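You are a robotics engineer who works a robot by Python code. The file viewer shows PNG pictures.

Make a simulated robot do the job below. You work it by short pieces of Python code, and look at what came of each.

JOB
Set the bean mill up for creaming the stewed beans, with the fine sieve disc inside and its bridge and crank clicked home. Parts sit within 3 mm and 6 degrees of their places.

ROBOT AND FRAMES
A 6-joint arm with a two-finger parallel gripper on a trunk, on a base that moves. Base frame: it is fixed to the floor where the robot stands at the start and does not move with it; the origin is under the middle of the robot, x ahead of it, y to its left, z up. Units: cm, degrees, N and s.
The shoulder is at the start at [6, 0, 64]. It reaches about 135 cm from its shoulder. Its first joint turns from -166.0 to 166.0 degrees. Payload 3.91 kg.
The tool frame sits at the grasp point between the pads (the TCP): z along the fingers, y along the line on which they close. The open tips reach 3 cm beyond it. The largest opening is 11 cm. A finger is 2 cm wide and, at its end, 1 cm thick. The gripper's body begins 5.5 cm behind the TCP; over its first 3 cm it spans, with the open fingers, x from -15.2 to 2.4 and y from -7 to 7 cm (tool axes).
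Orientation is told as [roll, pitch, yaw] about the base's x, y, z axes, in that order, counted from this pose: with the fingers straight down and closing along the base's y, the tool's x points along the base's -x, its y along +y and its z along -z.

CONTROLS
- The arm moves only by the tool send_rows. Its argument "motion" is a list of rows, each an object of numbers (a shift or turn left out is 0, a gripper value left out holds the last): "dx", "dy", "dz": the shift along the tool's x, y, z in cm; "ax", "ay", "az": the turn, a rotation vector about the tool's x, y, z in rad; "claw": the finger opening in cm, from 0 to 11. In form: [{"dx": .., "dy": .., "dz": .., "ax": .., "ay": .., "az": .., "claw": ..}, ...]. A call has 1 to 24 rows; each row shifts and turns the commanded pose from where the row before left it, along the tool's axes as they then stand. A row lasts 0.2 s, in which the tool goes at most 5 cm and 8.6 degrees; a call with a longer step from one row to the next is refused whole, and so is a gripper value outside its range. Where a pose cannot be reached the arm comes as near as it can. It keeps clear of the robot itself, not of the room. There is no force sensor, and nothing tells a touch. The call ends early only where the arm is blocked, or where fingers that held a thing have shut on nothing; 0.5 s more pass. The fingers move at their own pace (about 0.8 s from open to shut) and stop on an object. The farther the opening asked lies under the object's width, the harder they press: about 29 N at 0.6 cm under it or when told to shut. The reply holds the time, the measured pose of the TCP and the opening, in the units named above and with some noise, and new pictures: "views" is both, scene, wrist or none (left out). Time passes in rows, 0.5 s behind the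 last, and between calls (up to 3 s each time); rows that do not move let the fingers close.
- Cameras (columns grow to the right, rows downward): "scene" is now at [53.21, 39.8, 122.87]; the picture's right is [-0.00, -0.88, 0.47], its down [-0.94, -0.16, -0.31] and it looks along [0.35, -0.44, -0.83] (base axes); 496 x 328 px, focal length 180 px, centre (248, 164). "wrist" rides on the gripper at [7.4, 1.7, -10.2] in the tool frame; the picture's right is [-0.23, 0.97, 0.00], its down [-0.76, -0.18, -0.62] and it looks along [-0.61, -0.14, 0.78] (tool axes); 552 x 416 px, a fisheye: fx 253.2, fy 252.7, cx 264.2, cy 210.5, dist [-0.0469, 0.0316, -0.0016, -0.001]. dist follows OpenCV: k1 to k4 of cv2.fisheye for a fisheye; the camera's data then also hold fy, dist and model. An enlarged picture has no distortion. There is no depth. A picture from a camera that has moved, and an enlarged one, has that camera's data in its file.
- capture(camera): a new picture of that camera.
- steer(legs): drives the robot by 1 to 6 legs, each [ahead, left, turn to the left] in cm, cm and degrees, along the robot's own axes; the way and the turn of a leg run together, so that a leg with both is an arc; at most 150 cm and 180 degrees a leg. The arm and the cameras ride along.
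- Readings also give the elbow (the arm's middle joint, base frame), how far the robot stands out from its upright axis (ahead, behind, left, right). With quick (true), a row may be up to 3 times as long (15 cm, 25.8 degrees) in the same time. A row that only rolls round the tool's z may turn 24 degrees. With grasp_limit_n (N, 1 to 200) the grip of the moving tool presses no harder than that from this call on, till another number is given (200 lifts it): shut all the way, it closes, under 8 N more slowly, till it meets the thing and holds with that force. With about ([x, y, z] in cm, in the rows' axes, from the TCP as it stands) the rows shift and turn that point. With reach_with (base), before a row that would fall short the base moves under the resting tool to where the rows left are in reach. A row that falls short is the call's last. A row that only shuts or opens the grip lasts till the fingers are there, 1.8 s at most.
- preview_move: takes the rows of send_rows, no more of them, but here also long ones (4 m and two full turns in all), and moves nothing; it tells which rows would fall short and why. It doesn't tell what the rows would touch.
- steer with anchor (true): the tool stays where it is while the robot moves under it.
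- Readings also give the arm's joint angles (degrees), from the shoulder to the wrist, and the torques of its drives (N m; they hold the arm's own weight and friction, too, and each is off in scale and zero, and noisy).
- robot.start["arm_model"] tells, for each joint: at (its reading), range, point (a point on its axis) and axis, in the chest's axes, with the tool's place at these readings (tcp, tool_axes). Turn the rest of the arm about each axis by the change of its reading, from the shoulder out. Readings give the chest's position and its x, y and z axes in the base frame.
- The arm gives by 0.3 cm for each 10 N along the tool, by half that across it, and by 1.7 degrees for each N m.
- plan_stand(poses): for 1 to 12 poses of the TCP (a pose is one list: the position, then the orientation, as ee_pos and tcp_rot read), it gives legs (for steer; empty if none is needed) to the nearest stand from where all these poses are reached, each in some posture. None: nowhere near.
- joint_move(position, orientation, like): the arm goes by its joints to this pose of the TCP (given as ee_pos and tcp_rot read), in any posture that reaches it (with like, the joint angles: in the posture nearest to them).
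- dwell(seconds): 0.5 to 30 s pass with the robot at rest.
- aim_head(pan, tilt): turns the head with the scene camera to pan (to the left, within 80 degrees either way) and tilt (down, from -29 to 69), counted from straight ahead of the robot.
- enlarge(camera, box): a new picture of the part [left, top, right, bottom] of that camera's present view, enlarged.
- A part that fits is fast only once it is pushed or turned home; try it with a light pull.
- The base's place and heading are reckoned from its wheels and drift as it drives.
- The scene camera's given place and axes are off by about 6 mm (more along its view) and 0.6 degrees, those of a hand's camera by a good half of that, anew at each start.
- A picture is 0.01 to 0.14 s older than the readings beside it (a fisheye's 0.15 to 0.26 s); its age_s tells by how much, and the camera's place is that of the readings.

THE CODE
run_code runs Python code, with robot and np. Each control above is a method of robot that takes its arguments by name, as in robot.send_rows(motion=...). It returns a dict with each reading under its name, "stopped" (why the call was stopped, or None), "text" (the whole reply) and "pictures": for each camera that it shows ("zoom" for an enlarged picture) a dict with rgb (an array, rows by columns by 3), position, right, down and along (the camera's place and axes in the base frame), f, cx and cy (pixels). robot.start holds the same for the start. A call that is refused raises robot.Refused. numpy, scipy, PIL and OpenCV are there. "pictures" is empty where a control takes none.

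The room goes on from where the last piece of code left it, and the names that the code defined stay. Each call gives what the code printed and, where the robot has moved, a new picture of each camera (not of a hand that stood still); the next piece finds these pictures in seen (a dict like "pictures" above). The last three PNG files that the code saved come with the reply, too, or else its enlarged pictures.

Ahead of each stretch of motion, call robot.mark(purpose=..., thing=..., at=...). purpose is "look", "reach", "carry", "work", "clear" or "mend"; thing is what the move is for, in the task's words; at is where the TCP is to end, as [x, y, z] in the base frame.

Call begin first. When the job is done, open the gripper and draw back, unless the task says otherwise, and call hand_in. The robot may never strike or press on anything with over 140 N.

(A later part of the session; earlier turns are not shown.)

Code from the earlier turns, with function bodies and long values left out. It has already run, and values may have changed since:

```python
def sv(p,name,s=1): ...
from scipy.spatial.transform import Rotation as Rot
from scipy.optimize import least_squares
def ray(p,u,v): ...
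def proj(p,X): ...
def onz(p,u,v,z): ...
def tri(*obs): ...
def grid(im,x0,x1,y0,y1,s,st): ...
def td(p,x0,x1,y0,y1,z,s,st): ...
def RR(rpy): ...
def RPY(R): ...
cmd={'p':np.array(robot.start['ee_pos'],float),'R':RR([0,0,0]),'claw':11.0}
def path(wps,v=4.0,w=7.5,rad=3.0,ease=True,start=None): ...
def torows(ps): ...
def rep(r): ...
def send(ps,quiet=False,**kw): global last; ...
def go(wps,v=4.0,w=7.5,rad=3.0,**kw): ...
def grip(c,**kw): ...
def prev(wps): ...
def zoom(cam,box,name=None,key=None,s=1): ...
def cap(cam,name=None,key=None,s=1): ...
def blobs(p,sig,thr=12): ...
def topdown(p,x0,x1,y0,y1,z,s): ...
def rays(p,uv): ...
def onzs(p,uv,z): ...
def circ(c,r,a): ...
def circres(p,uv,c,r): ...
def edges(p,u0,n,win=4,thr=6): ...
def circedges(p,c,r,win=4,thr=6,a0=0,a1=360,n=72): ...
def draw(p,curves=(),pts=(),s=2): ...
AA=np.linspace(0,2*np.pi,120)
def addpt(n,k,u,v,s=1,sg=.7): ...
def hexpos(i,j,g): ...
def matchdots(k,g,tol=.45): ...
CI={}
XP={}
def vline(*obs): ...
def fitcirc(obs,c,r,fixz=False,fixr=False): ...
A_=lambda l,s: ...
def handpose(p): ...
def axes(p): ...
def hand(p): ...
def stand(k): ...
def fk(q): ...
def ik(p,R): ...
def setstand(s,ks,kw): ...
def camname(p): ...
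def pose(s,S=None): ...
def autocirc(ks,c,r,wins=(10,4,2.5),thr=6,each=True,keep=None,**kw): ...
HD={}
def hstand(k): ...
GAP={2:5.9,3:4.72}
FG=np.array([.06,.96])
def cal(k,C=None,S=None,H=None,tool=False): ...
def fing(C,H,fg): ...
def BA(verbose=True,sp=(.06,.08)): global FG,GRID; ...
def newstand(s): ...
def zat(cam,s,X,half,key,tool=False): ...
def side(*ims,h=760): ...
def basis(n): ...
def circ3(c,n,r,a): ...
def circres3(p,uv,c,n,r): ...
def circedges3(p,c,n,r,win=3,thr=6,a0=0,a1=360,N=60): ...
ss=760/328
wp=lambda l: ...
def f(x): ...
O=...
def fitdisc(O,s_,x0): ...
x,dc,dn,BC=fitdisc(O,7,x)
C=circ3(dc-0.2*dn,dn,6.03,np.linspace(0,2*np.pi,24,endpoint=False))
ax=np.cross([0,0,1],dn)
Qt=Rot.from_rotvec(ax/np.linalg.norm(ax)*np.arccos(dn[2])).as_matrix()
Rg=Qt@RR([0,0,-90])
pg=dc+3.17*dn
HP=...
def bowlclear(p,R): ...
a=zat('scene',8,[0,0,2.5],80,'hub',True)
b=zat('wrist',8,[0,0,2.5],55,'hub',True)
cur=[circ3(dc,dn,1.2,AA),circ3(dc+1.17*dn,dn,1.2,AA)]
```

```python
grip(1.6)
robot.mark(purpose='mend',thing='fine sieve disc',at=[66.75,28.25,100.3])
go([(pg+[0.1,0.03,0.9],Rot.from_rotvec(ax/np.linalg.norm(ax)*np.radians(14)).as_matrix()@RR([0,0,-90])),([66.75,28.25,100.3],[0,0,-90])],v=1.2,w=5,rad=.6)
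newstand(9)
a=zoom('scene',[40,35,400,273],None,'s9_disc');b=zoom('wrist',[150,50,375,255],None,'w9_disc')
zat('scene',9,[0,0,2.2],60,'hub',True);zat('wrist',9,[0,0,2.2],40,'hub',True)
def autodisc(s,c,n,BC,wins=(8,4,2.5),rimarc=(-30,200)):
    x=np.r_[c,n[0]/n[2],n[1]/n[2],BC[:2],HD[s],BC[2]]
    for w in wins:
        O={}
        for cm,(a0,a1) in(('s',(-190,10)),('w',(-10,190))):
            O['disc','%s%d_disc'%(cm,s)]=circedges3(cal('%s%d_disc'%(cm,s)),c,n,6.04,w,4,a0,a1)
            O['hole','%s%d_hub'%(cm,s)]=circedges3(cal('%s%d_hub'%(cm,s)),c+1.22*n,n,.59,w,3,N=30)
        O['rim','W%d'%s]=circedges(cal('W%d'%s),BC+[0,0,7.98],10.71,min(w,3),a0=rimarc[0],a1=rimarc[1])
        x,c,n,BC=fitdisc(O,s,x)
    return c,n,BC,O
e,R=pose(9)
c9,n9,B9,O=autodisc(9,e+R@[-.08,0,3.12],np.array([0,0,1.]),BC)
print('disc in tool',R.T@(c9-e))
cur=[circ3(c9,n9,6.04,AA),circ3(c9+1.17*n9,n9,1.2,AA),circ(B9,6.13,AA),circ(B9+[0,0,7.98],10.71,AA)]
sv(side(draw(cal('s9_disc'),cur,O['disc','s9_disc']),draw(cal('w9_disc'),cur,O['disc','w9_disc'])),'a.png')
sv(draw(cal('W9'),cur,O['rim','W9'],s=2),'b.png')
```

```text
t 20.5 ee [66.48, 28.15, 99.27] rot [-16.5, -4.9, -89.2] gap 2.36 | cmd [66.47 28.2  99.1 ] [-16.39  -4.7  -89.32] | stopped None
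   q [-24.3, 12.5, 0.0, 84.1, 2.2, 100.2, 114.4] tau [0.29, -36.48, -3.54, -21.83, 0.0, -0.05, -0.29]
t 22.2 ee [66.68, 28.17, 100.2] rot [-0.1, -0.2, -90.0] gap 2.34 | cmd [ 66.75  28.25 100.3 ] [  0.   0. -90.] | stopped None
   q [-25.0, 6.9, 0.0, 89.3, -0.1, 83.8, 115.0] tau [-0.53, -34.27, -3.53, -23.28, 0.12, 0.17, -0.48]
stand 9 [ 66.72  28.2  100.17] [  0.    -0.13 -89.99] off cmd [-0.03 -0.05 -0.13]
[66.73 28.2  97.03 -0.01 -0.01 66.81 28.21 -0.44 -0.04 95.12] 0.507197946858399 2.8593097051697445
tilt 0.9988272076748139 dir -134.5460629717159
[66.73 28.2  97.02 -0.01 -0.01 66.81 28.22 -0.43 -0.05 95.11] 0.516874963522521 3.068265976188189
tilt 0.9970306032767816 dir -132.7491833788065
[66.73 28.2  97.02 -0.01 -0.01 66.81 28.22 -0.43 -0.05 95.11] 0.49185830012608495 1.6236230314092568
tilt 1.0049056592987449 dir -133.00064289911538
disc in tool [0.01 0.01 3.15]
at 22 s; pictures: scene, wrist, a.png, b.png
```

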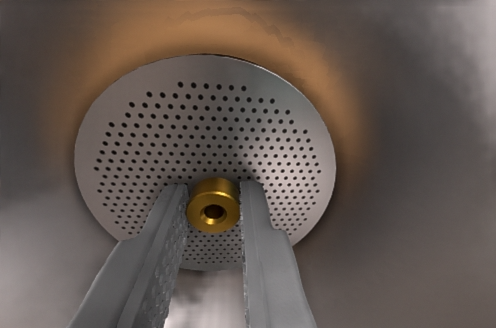

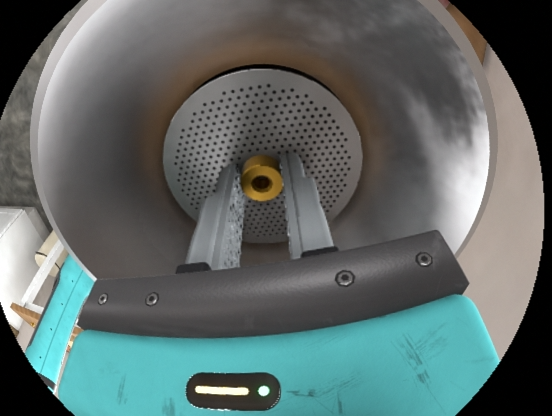

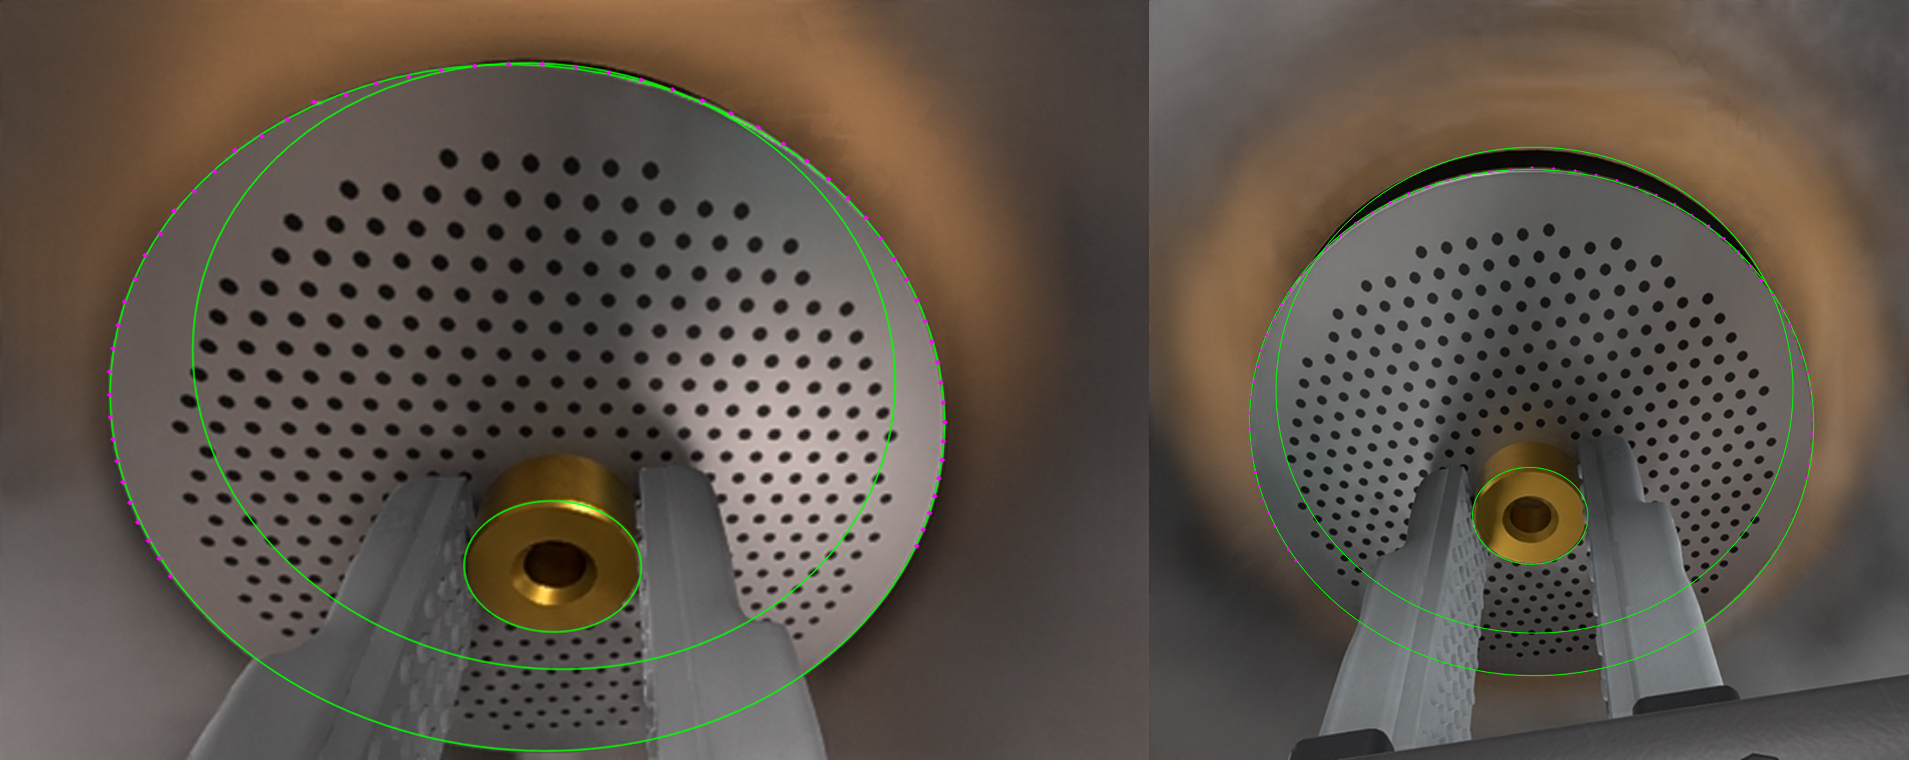

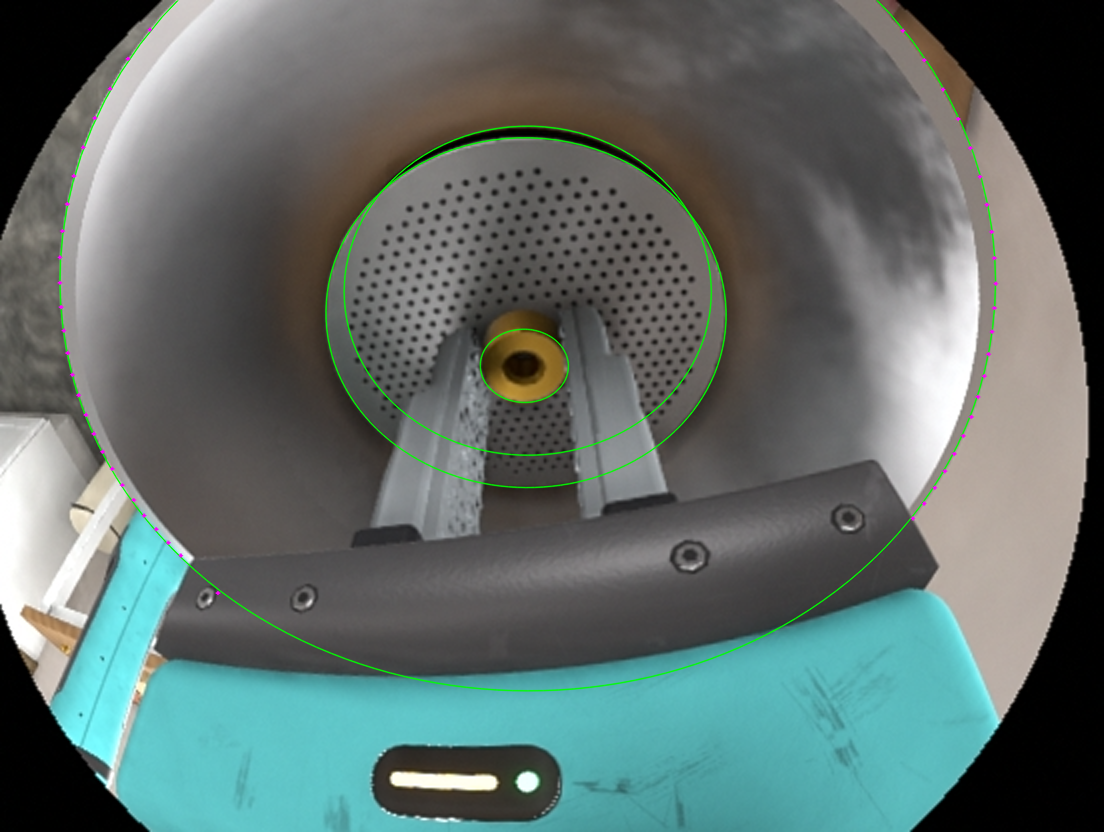

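```python
robot.mark(purpose='carry',thing='fine sieve disc',at=[66.8,28.27,98.3])
go([([66.8,28.27,98.25],[0,0,-90])],v=1.0)
newstand(10)
a=zoom('scene',[40,35,400,273],None,'s10_disc');b=zoom('wrist',[150,50,375,255],None,'w10_disc')
zat('scene',10,[0,0,2.2],60,'hub',True);zat('wrist',10,[0,0,2.2],40,'hub',True)
e,R=pose(10)
c9,n9,B9,O=autodisc(10,e+R@[0,0,3.12],np.array([0,0,1.]),B9,wins=(5,3,2))
print('disc in tool',R.T@(c9-e),'rel seat',c9-B9)
sv(side(a['rgb'],b['rgb']),'a.png')
```

```text
t 23.3 ee [66.73, 28.38, 98.59] rot [0.0, -0.2, -90.0] gap 2.34 | cmd [66.8  28.27 98.25] [  0.   0. -90.] | stopped None
   q [-25.0, 7.0, 0.0, 90.9, -0.2, 82.1, 115.0] tau [-0.15, -27.96, -3.83, -18.76, 0.33, 0.17, -0.45]
stand 10 [66.69 28.27 98.54] [  0.05  -0.14 -89.97] off cmd [-0.11  0.    0.29]
[66.7  28.25 95.38 -0.    0.01 66.69 28.39 -0.43  0.   95.07] 0.489042252529837 5.151872650897528
tilt 0.4624373500299482 dir 109.04392659483476
[66.7  28.25 95.38 -0.    0.01 66.66 28.34 -0.43  0.01 95.08] 0.42548491021583695 2.768045750191087
tilt 0.49067034232443146 dir 107.04047308932684
[66.7  28.25 95.38 -0.    0.01 66.64 28.3  -0.43  0.01 95.1 ] 0.34227577653919666 1.2341068872989076
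tilt 0.48212870789914747 dir 107.00580622306738
disc in tool [-0.02  0.    3.15] rel seat [ 0.05 -0.05  0.28]
at 23 s; pictures: scene, wrist, a.png
```

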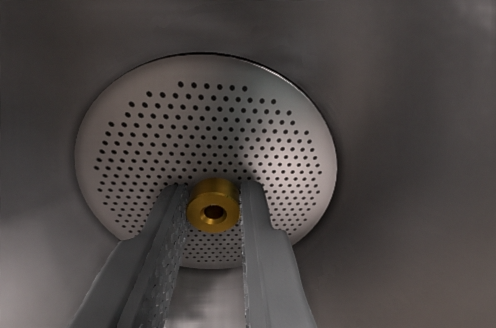

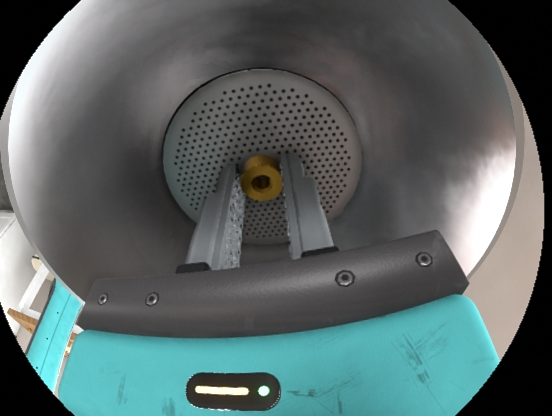

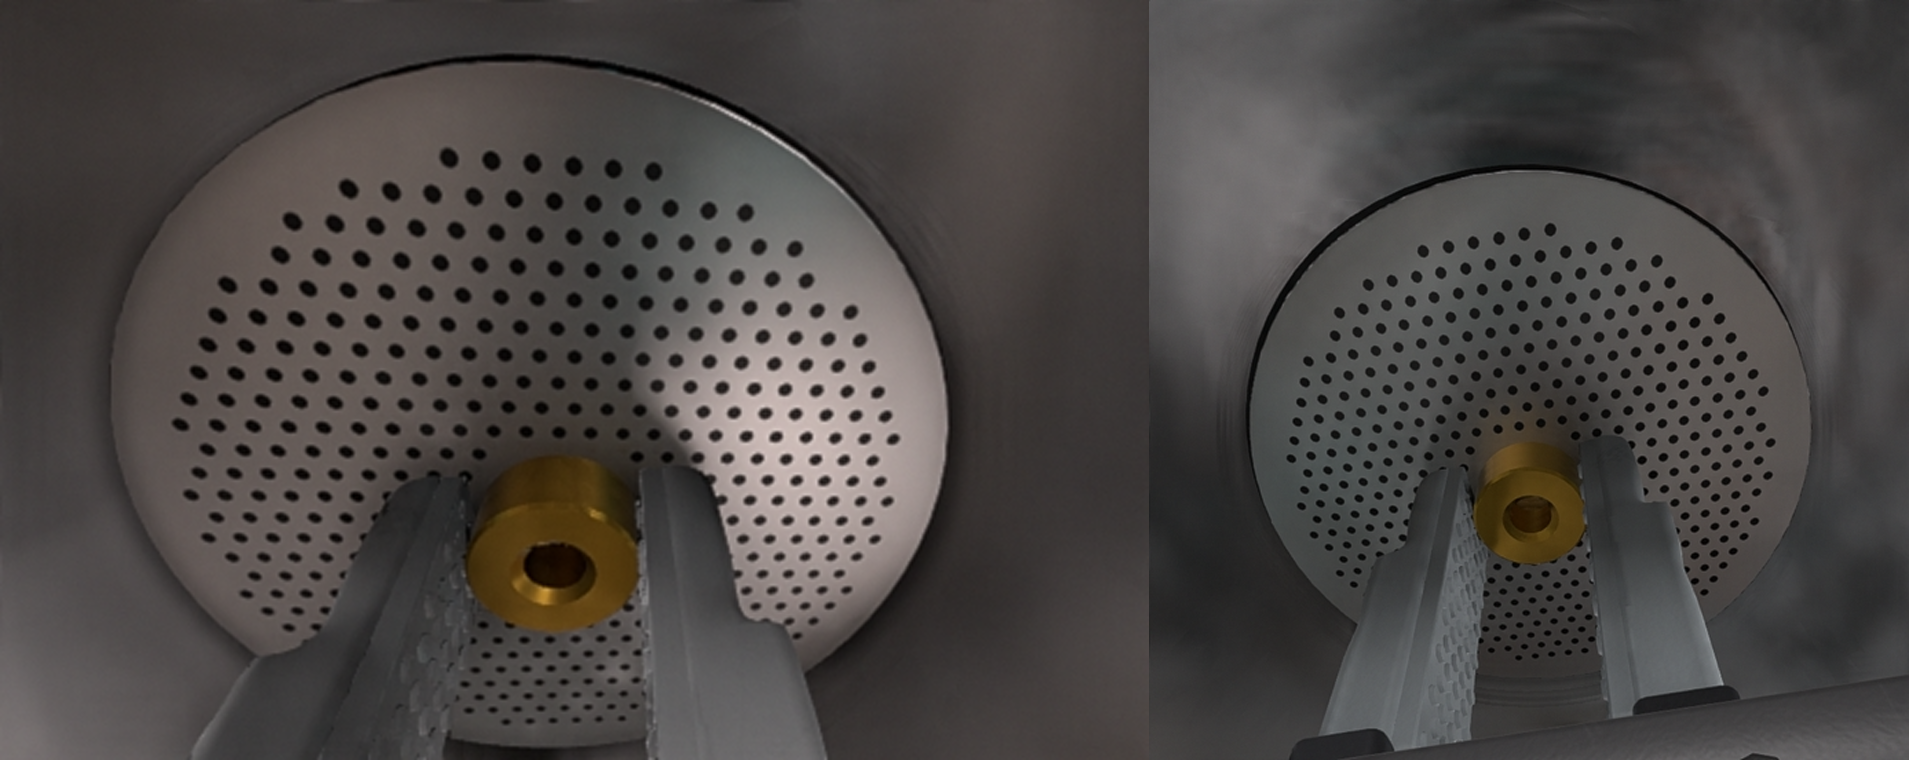

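```python
BC=B9.copy()
zt=XP['rtop'][2]
for k,l,s in [('w1_rotor',[(144,413),(171,413),(182,428),(156,430)],1),('s1_rotor',[(833,370),(831,317),(797,304),(799,358)],2)]:
    X=onzs(cal(k),A_(l,s),zt);print(k,X.mean(0),[(round(float(np.linalg.norm(X[i]-X[i-1])),2),round(float(np.degrees(np.arctan2(*(X[i]-X[i-1])[1::-1]))%90),1)) for i in range(4)])
rc=X.mean(0)
def zon(k,u,v,xy,r=0):
    o,d=ray(cal(k),u,v);t=((np.array(xy)-o[:2])@d[:2])/(d[:2]@d[:2])-r/np.linalg.norm(d[:2]);return o+t*d
print('shoulder',zon('s1_rotor',708/2,330/2,rc[:2],.6),'shaft base',zon('s1_rotor',462/2,315/2,rc[:2],.6),'collar',zon('s1_rotor',436/2,315/2,rc[:2],1.1))
print('blade low end',tri((cal('s1_rotor'),553/2,372/2),(cal('w1_rotor'),204,247)))
print('stand',fitcirc({'s1_rotor':A_([(135,280),(160,140),(230,80),(165,430),(260,545)],2),'w1_rotor':A_([(300,124),(400,150),(470,205),(240,138)],1)},[rc[0],rc[1],86],4.5))
```

```text
w1_rotor [ 59.87 -34.81  97.43] [(0.83, 71.8), (0.92, 76.9), (0.73, 73.8), (0.96, 82.8)]
s1_rotor [ 59.92 -34.84  97.43] [(0.88, 76.1), (0.86, 75.0), (0.89, 75.5), (0.87, 75.6)]
shoulder [ 59.97 -34.24  95.86] shaft base [ 60.   -34.24  90.48] collar [ 60.   -33.74  90.28]
blade low end (array([ 58.6 , -40.24,  87.48]), array([0., 0.]))
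stand (array([ 60.02, -35.06,  85.83,   5.16]), np.float64(0.6673494919720708))
at 23 s; pictures: none, as the robot has not moved
```

```python
robot.mark(purpose='clear',thing='fine sieve disc',at=[66.7,28.3,98.6])
send([(np.array([66.76,28.27,98.5]),cmd['R'],3.8),(np.array([66.76,28.27,98.6]),cmd['R'],3.8)])
robot.mark(purpose='reach',thing='rotor of the bean mill',at=[59.9,-34.85,95.3])
ps=path([([66.7,28.2,110.5],[0,0,-90],3.8),([65,10,111],[0,0,-100]),([59.9,-34.85,106],[0,0,-119]),([59.9,-34.85,101.5],[0,0,-119])],v=4.5,rad=3.5);print(len(ps))
send(ps)
newstand(11)
a=zat('scene',11,[59.9,-34.85,93],110,'rot');b=zat('wrist',11,[59.9,-34.85,92],70,'rot')
sv(side(a['rgb'],b['rgb']),'a.png')
a=zat('scene',11,[59.9,-34.85,96.5],41.5,'top');b=zat('wrist',11,[59.9,-34.85,96.5],25,'top')
sv(side(a['rgb'],b['rgb']),'b.png')
```

```text
t 24.2 ee [66.73, 28.37, 98.61] rot [-0.1, -0.2, -90.0] gap 3.83 | cmd [66.76 28.27 98.6 ] [  0.   0. -90.] | stopped None
   q [-25.0, 7.0, 0.0, 90.8, -0.2, 82.2, 115.0] tau [-0.42, -33.98, -3.06, -23.38, 0.06, 0.22, -0.33]
20
t 29.2 ee [59.72, -35.07, 101.44] rot [-0.1, -0.1, -119.0] gap 3.83 | cmd [ 59.9  -34.85 101.5 ] [   0.    0. -119.] | stopped None
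   q [33.1, 4.1, 0.0, 91.3, 0.1, 84.5, 85.9] tau [-1.06, -30.57, -3.49, -22.16, 0.13, -0.08, -0.33]
stand 11 [ 59.78 -34.98 101.36] [  -0.02    0.01 -119.01] off cmd [-0.12 -0.13 -0.14]
at 29 s; pictures: scene, wrist, a.png, b.png
```

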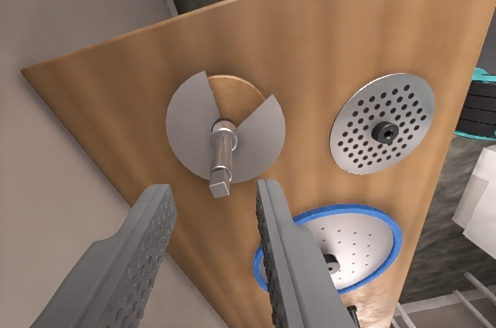

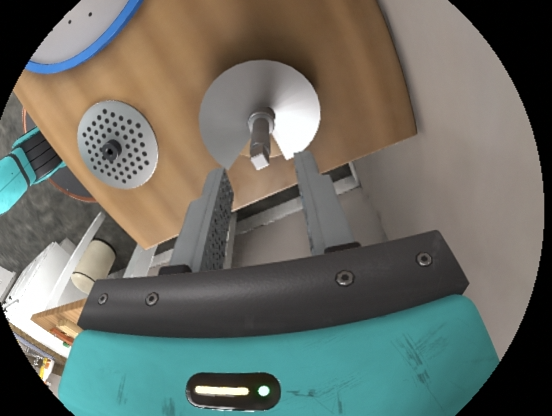

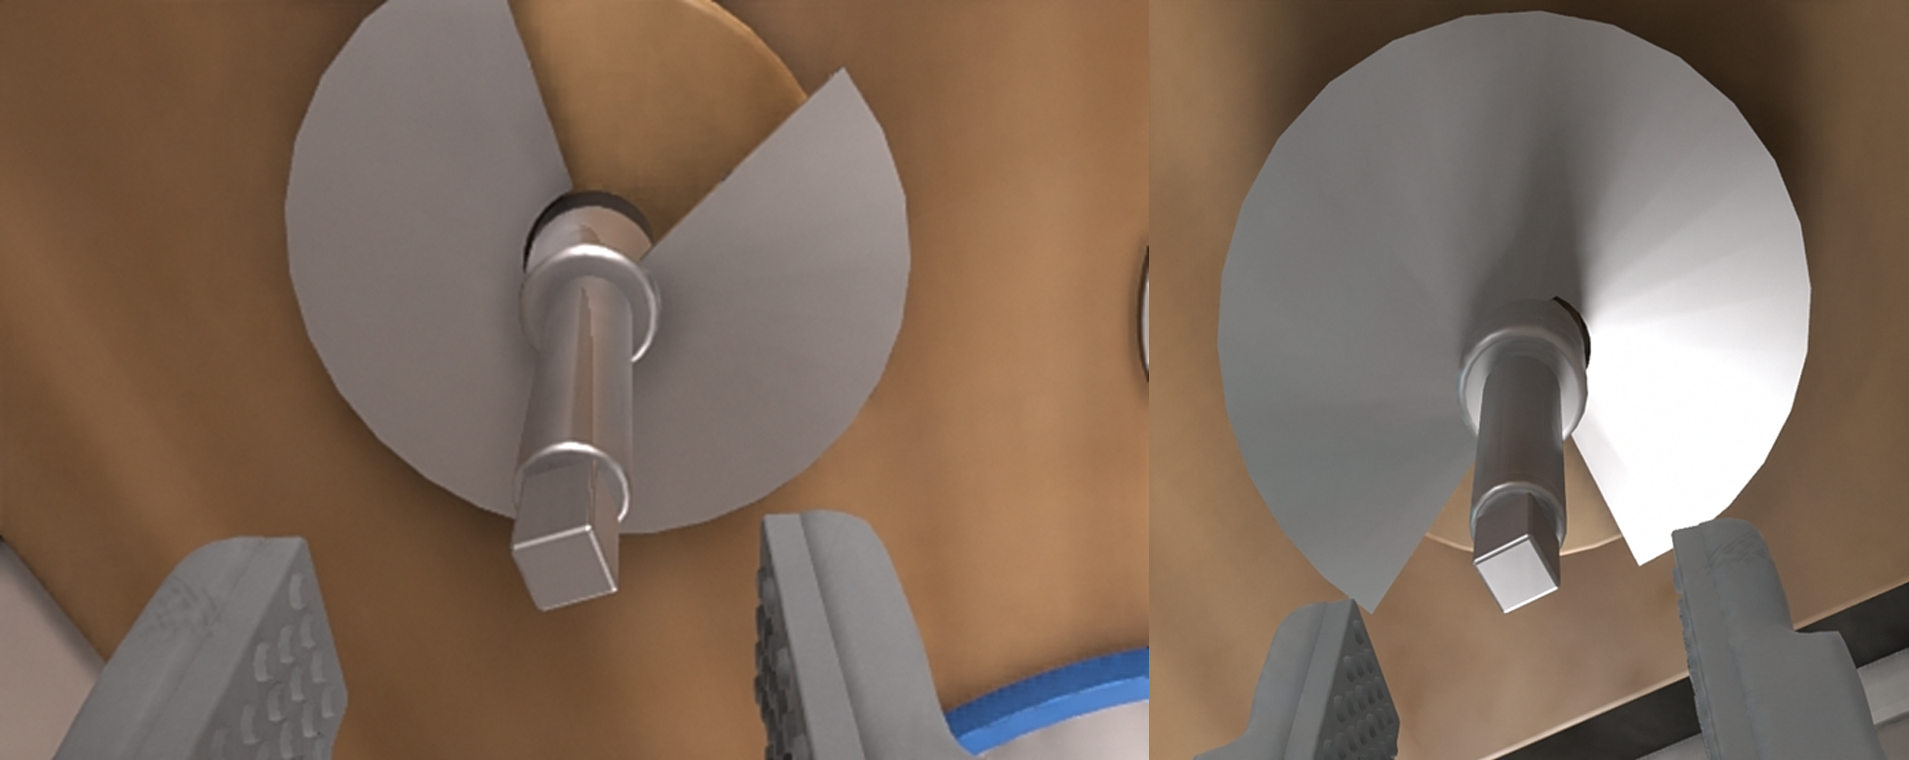

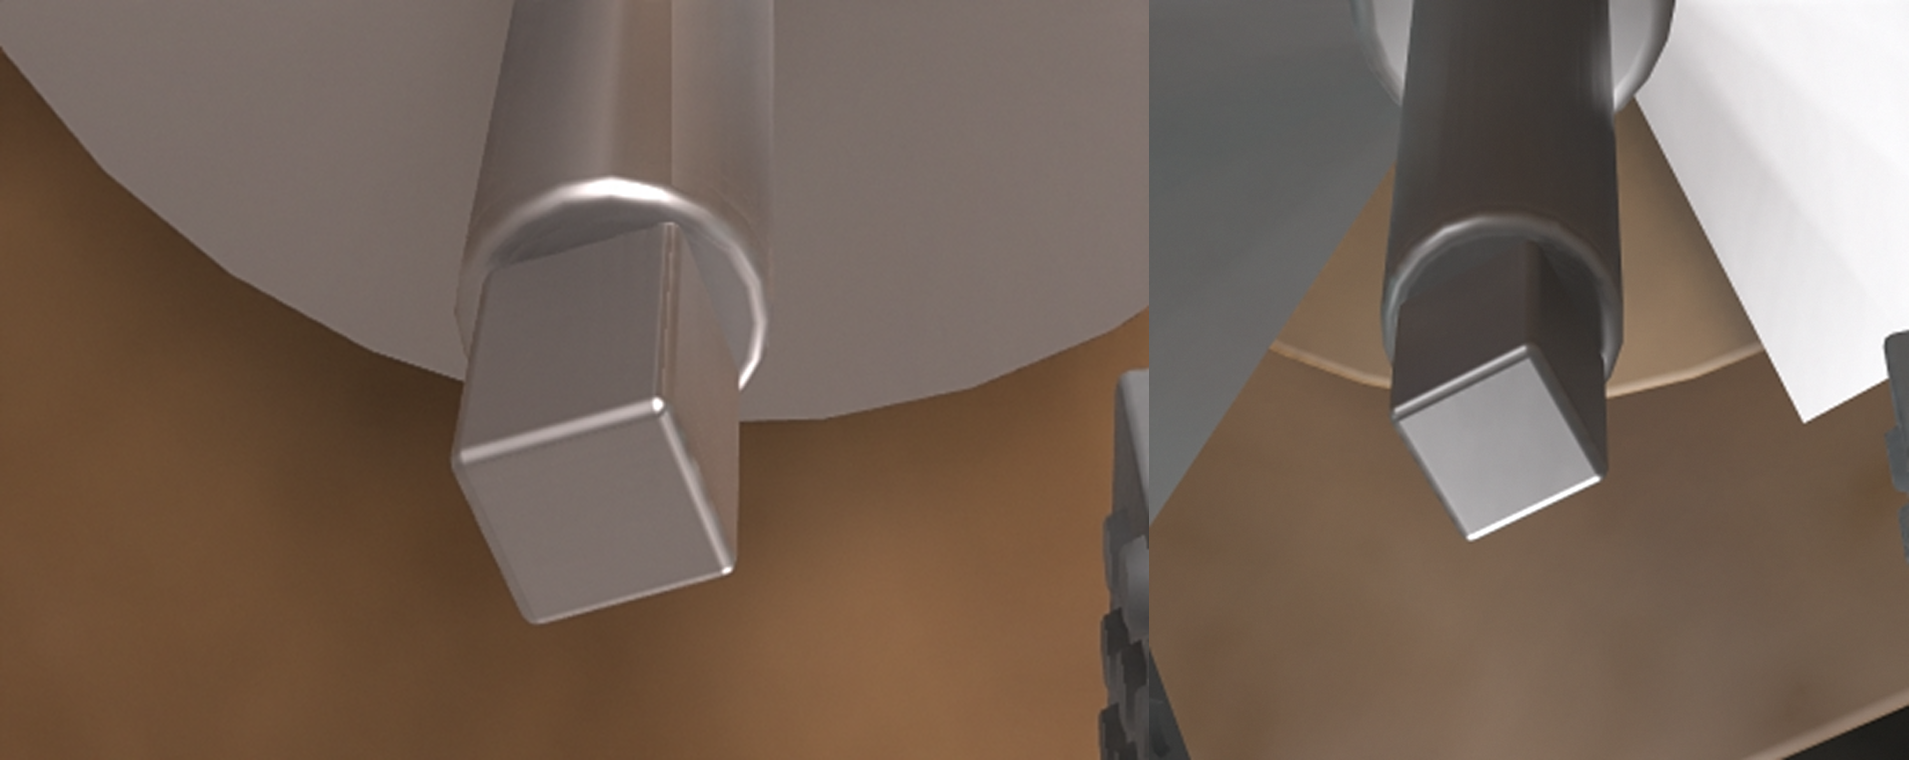

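```python
def headfit(s,k,L,Rr,sc=ss):
    def f(x):
        p=cal(k,H={s:x},tool=True)
        return np.r_[proj(p,[-FG[1],x[2],3])[0]-np.array(L)/sc,proj(p,[-FG[1],-x[2],3])[0]-np.array(Rr)/sc]
    r=least_squares(f,[0,0,GAP[s]/2]);HD[s]=r.x[:2];print('head',r.x,'gap/2',GAP[s]/2,r.fun)
headfit(11,'s11_rot',(303,536),(763,515))
def T2(ks,a,kw,b,tool=False): return tri((cal(ks,tool=tool),*(np.array(a)/ss)),(cal(kw,tool=tool),*wp(b)))
Q=[T2('s11_top',a,'w11_top',b) for a,b in [((459,459),(1603,479)),((659,404),(1470,541)),((734,572),(1395,414)),((533,625),(1529,347))]]
for q in Q: print(q)
X=np.array([q[0] for q in Q]);rt=X.mean(0)
def sqinfo(X): 
    an=np.array([np.arctan2(*(X[i]-X[i-1])[1::-1]) for i in range(4)]);m=np.degrees(np.angle(np.exp(4j*an).mean())/4)%90
    print('centre',X.mean(0),'sides',np.linalg.norm(X-np.roll(X,1,0),axis=1),'ang',np.degrees(an)%90,'mean',round(m,2));return X.mean(0),m
sqinfo(X)
bh=T2('s11_rot',(844,68),'w11_rot',(1371,614));print('blade hi',bh)
bl=tri((cal('S11'),205.5,70.5),(cal('w11_rot'),*wp((1640,566))));print('blade lo',bl)
print('collar',fitcirc({'s11_rot':A_([(521,305),(590,244),(661,305),(636,361)],ss),'w11_rot':wp([(1458,385),(1522,325),(1587,385),(1480,436),(1565,437)])},[59.9,-34.9,90.4],1.2))
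print('shoulder',fitcirc({'s11_top':A_([(456,315),(612,178),(772,315),(742,390),(700,200),(520,205)],ss),'w11_top':wp([(1381,315),(1502,214),(1623,320),(1392,372),(1608,375)])},[59.9,-34.9,95.8],.7))
print(pose(11)[0])
```

```text
head [-0.46 -0.17  2.02] gap/2 1.915 [-0.02 -0.22 -0.01  0.22]
(array([ 60.14, -35.19,  97.37]), array([0., 0.]))
(array([ 59.35, -34.99,  97.37]), array([0., 0.]))
(array([ 59.56, -34.16,  97.37]), array([0.02, 0.02]))
(array([ 60.36, -34.36,  97.38]), array([0., 0.]))
centre [ 59.85 -34.67  97.37] sides [0.86 0.81 0.86 0.83] ang [75.   76.07 75.98 76.21] mean 75.82
blade hi (array([ 54.42, -36.02,  90.23]), array([0.03, 0.03]))
blade lo (array([ 58.46, -40.11,  87.45]), array([0.01, 0.01]))
collar (array([ 59.85, -34.69,  90.32,   1.16]), np.float64(0.3163025741646812))
shoulder (array([ 59.84, -34.68,  95.92,   0.69]), np.float64(0.30975584907544085))
[ 59.78 -34.98 101.36]
at 29 s; pictures: none, as the robot has not moved
```

```python
ROT={'top':np.array([0,0,0.]),'hi':bh[0]-[59.85,-34.68,97.39],'lo':bl[0]-[59.85,-34.68,97.39]}
robot.mark(purpose='reach',thing='rotor of the bean mill',at=[59.87,-34.66,95.3])
go([([59.87,-34.66,95.3],[0,0,-119],2.8)],v=2.8)
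grip(0.6)
newstand(12)
a=zoom('scene',[80,70,400,328],None,'s12_rot');b=zoom('wrist',[170,70,360,270],None,'w12_rot')
sv(side(a['rgb'],b['rgb']),'a.png')
```

```text
t 30.7 ee [59.77, -34.73, 95.32] rot [0.0, 0.0, -118.9] gap 2.85 | cmd [ 59.87 -34.66  95.3 ] [   0.    0. -119.] | stopped None
   q [32.9, 4.4, 0.0, 97.4, 0.2, 78.0, 86.1] tau [-0.5, -30.36, -2.55, -22.49, 0.23, -0.05, -0.28]
t 31.6 ee [59.76, -34.71, 95.28] rot [-0.1, 0.0, -119.0] gap 1.36 | cmd [ 59.87 -34.66  95.3 ] [   0.    0. -119.] | stopped None
   q [32.9, 4.4, 0.0, 97.4, 0.1, 78.0, 86.2] tau [-1.0, -31.5, -2.3, -23.18, 0.21, 0.27, -0.29]
stand 12 [ 59.83 -34.67  95.15] [  -0.02    0.07 -119.03] off cmd [-0.04 -0.01 -0.15]
at 32 s; pictures: scene, wrist, a.png
```

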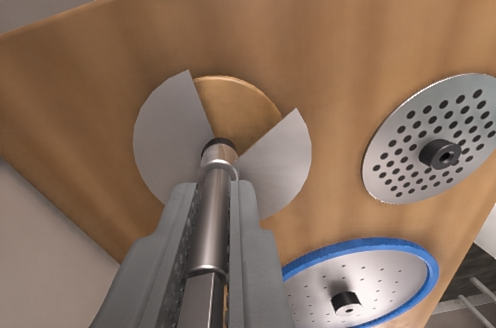

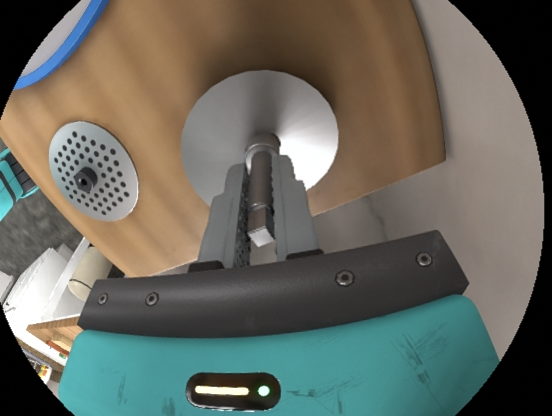

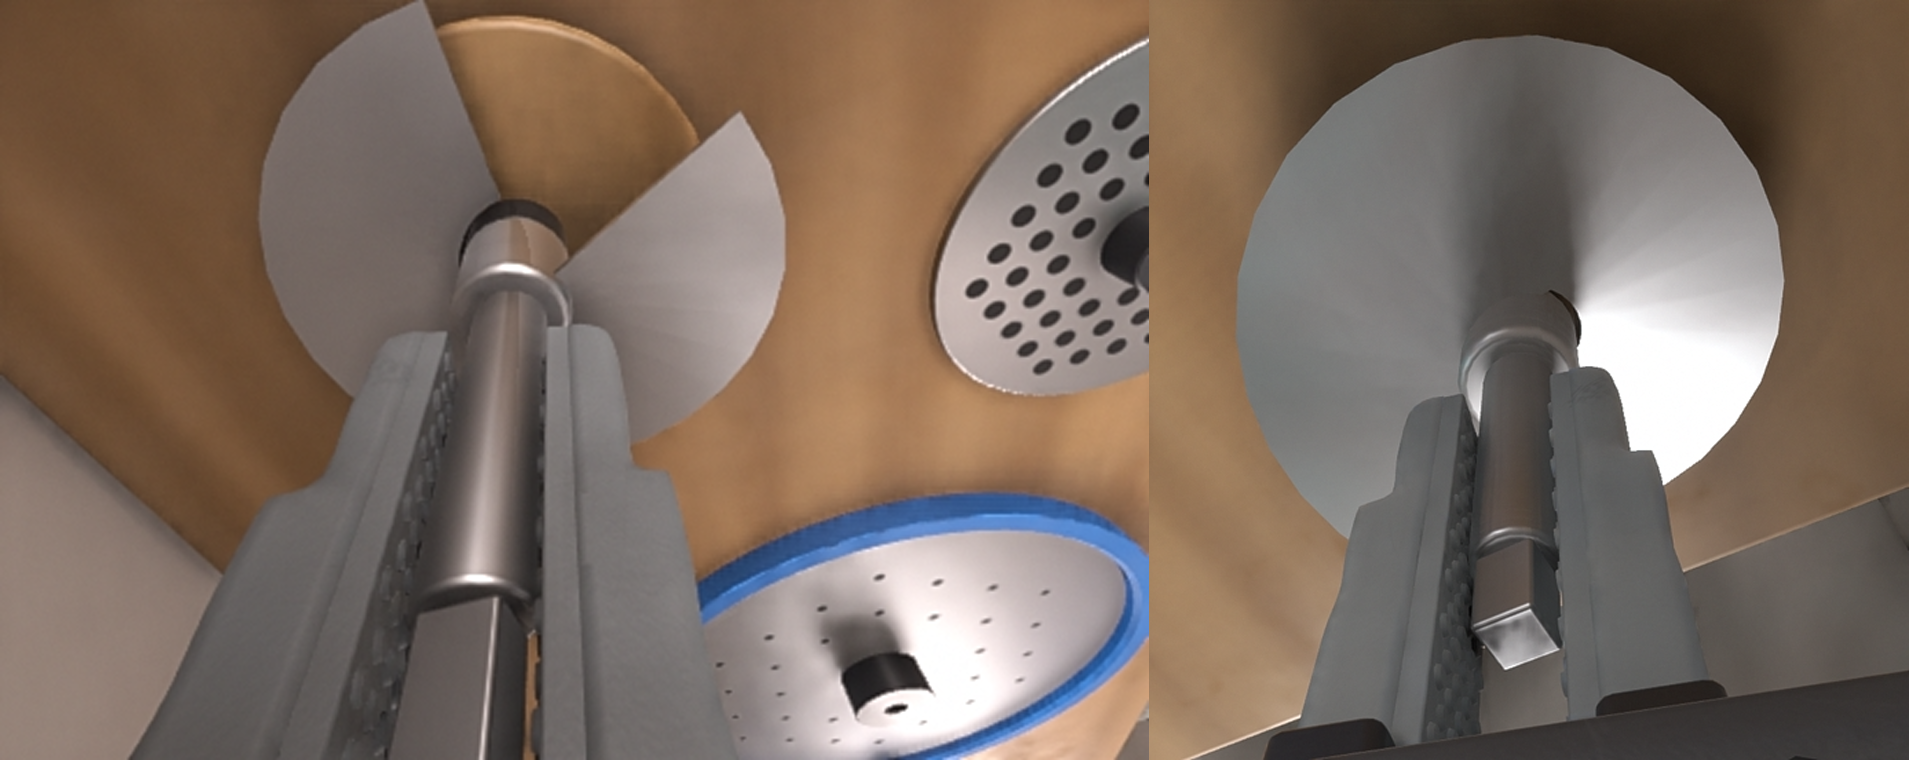

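```python
robot.mark(purpose='carry',thing='rotor of the bean mill',at=[66.7,28.3,104.3])
ps=path([([59.87,-34.66,97.5],[0,0,-119])],v=1.3,ease=False)
st={'p':ps[-1][0],'R':ps[-1][1],'claw':ps[-1][2]}
ps+=path([([59.87,-34.66,104],[0,0,-119]),([64,2,116.5],[0,0,-82]),([66.7,28.3,116],[0,0,-56]),([66.7,28.3,114.3],[0,0,-56])],v=4.2,rad=4,start=st);print(len(ps))
send(ps)
newstand(13)
a=zat('scene',13,BC+[0,0,3],110,'rot');b=zat('wrist',13,BC+[0,0,7],110,'rot')
cur=[circ(BC,6.13,AA),circ(BC+[0,0,7.98],10.71,AA),circ(BC+[0,0,1.45],1.2,AA)]
sv(side(draw(cal('s13_rot'),cur),draw(cal('w13_rot'),cur)),'a.png')
```

```text
22
t 37.2 ee [66.53, 28.04, 114.22] rot [-0.1, 0.0, -56.1] gap 1.36 | cmd [ 66.7  28.3 114.3] [  0.   0. -56.] | stopped None
   q [-25.0, 8.1, 0.0, 73.1, 0.0, 98.8, 81.2] tau [-0.51, -35.18, -3.25, -22.75, 0.17, 0.02, -0.57]
stand 13 [ 66.5   28.15 114.1 ] [ -0.02   0.06 -56.18] off cmd [-0.2  -0.15 -0.2 ]
at 37 s; pictures: scene, wrist, a.png
```

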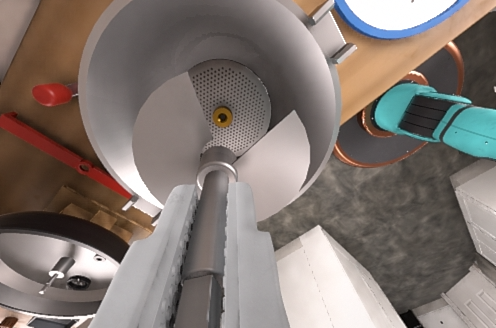

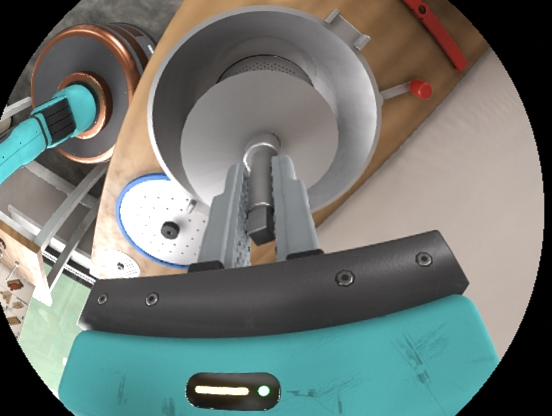

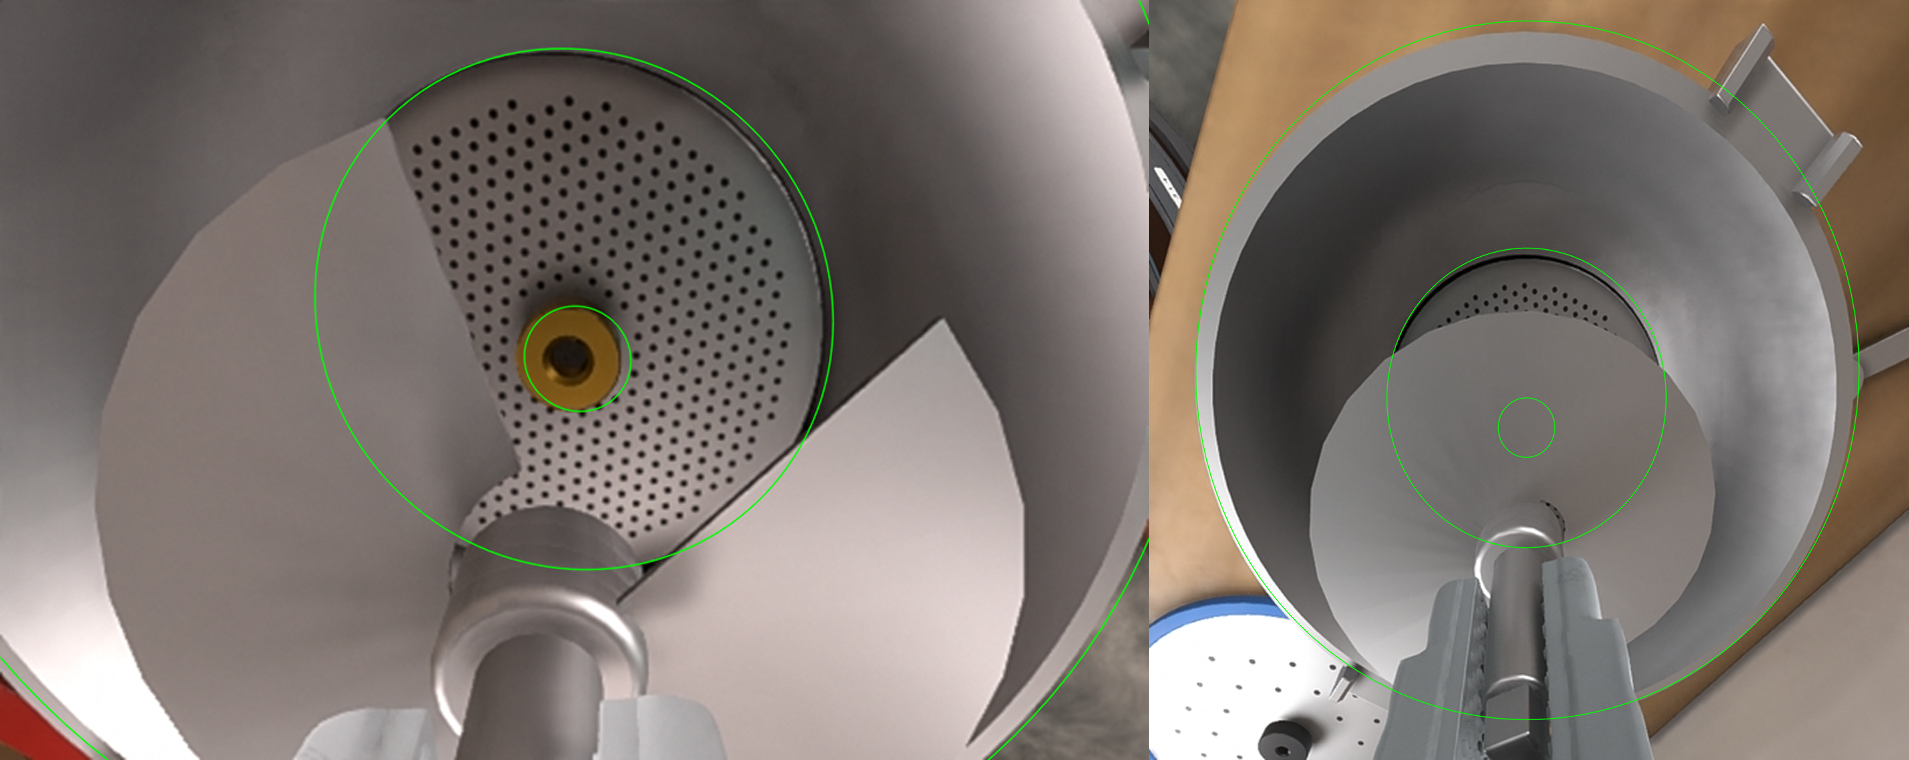

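```python
a=zat('scene',13,[0,0,5.2],50,'col',True);b=zat('wrist',13,[0,0,0.7],60,'col',True)
sv(side(a['rgb'],b['rgb']),'a.png')
u=np.array([np.cos(np.radians(75.8)),np.sin(np.radians(75.8)),0])
a=zat('scene',13,BC+[0,0,8.3]-11.2*u,55,'earR');b=zat('wrist',13,BC+[0,0,8.3]+11.2*u,32,'earL')
sv(side(a['rgb'],b['rgb']),'b.png')
zat('scene',13,BC+[0,0,1.45],41.5,'hub');zat('scene',13,BC+[0,0,8.3]+11.2*u,41.5,'earL')
a=zoom('scene',[0,80,180,210],None,'s13_br');b=zoom('wrist',[375,0,480,105],None,'w13_br')
zoom('scene',[60,0,370,220],None,'s13_rim')
sv(side(a['rgb'],b['rgb']),'c.png')
```

```text
at 37 s; pictures: a.png, b.png, c.png
```

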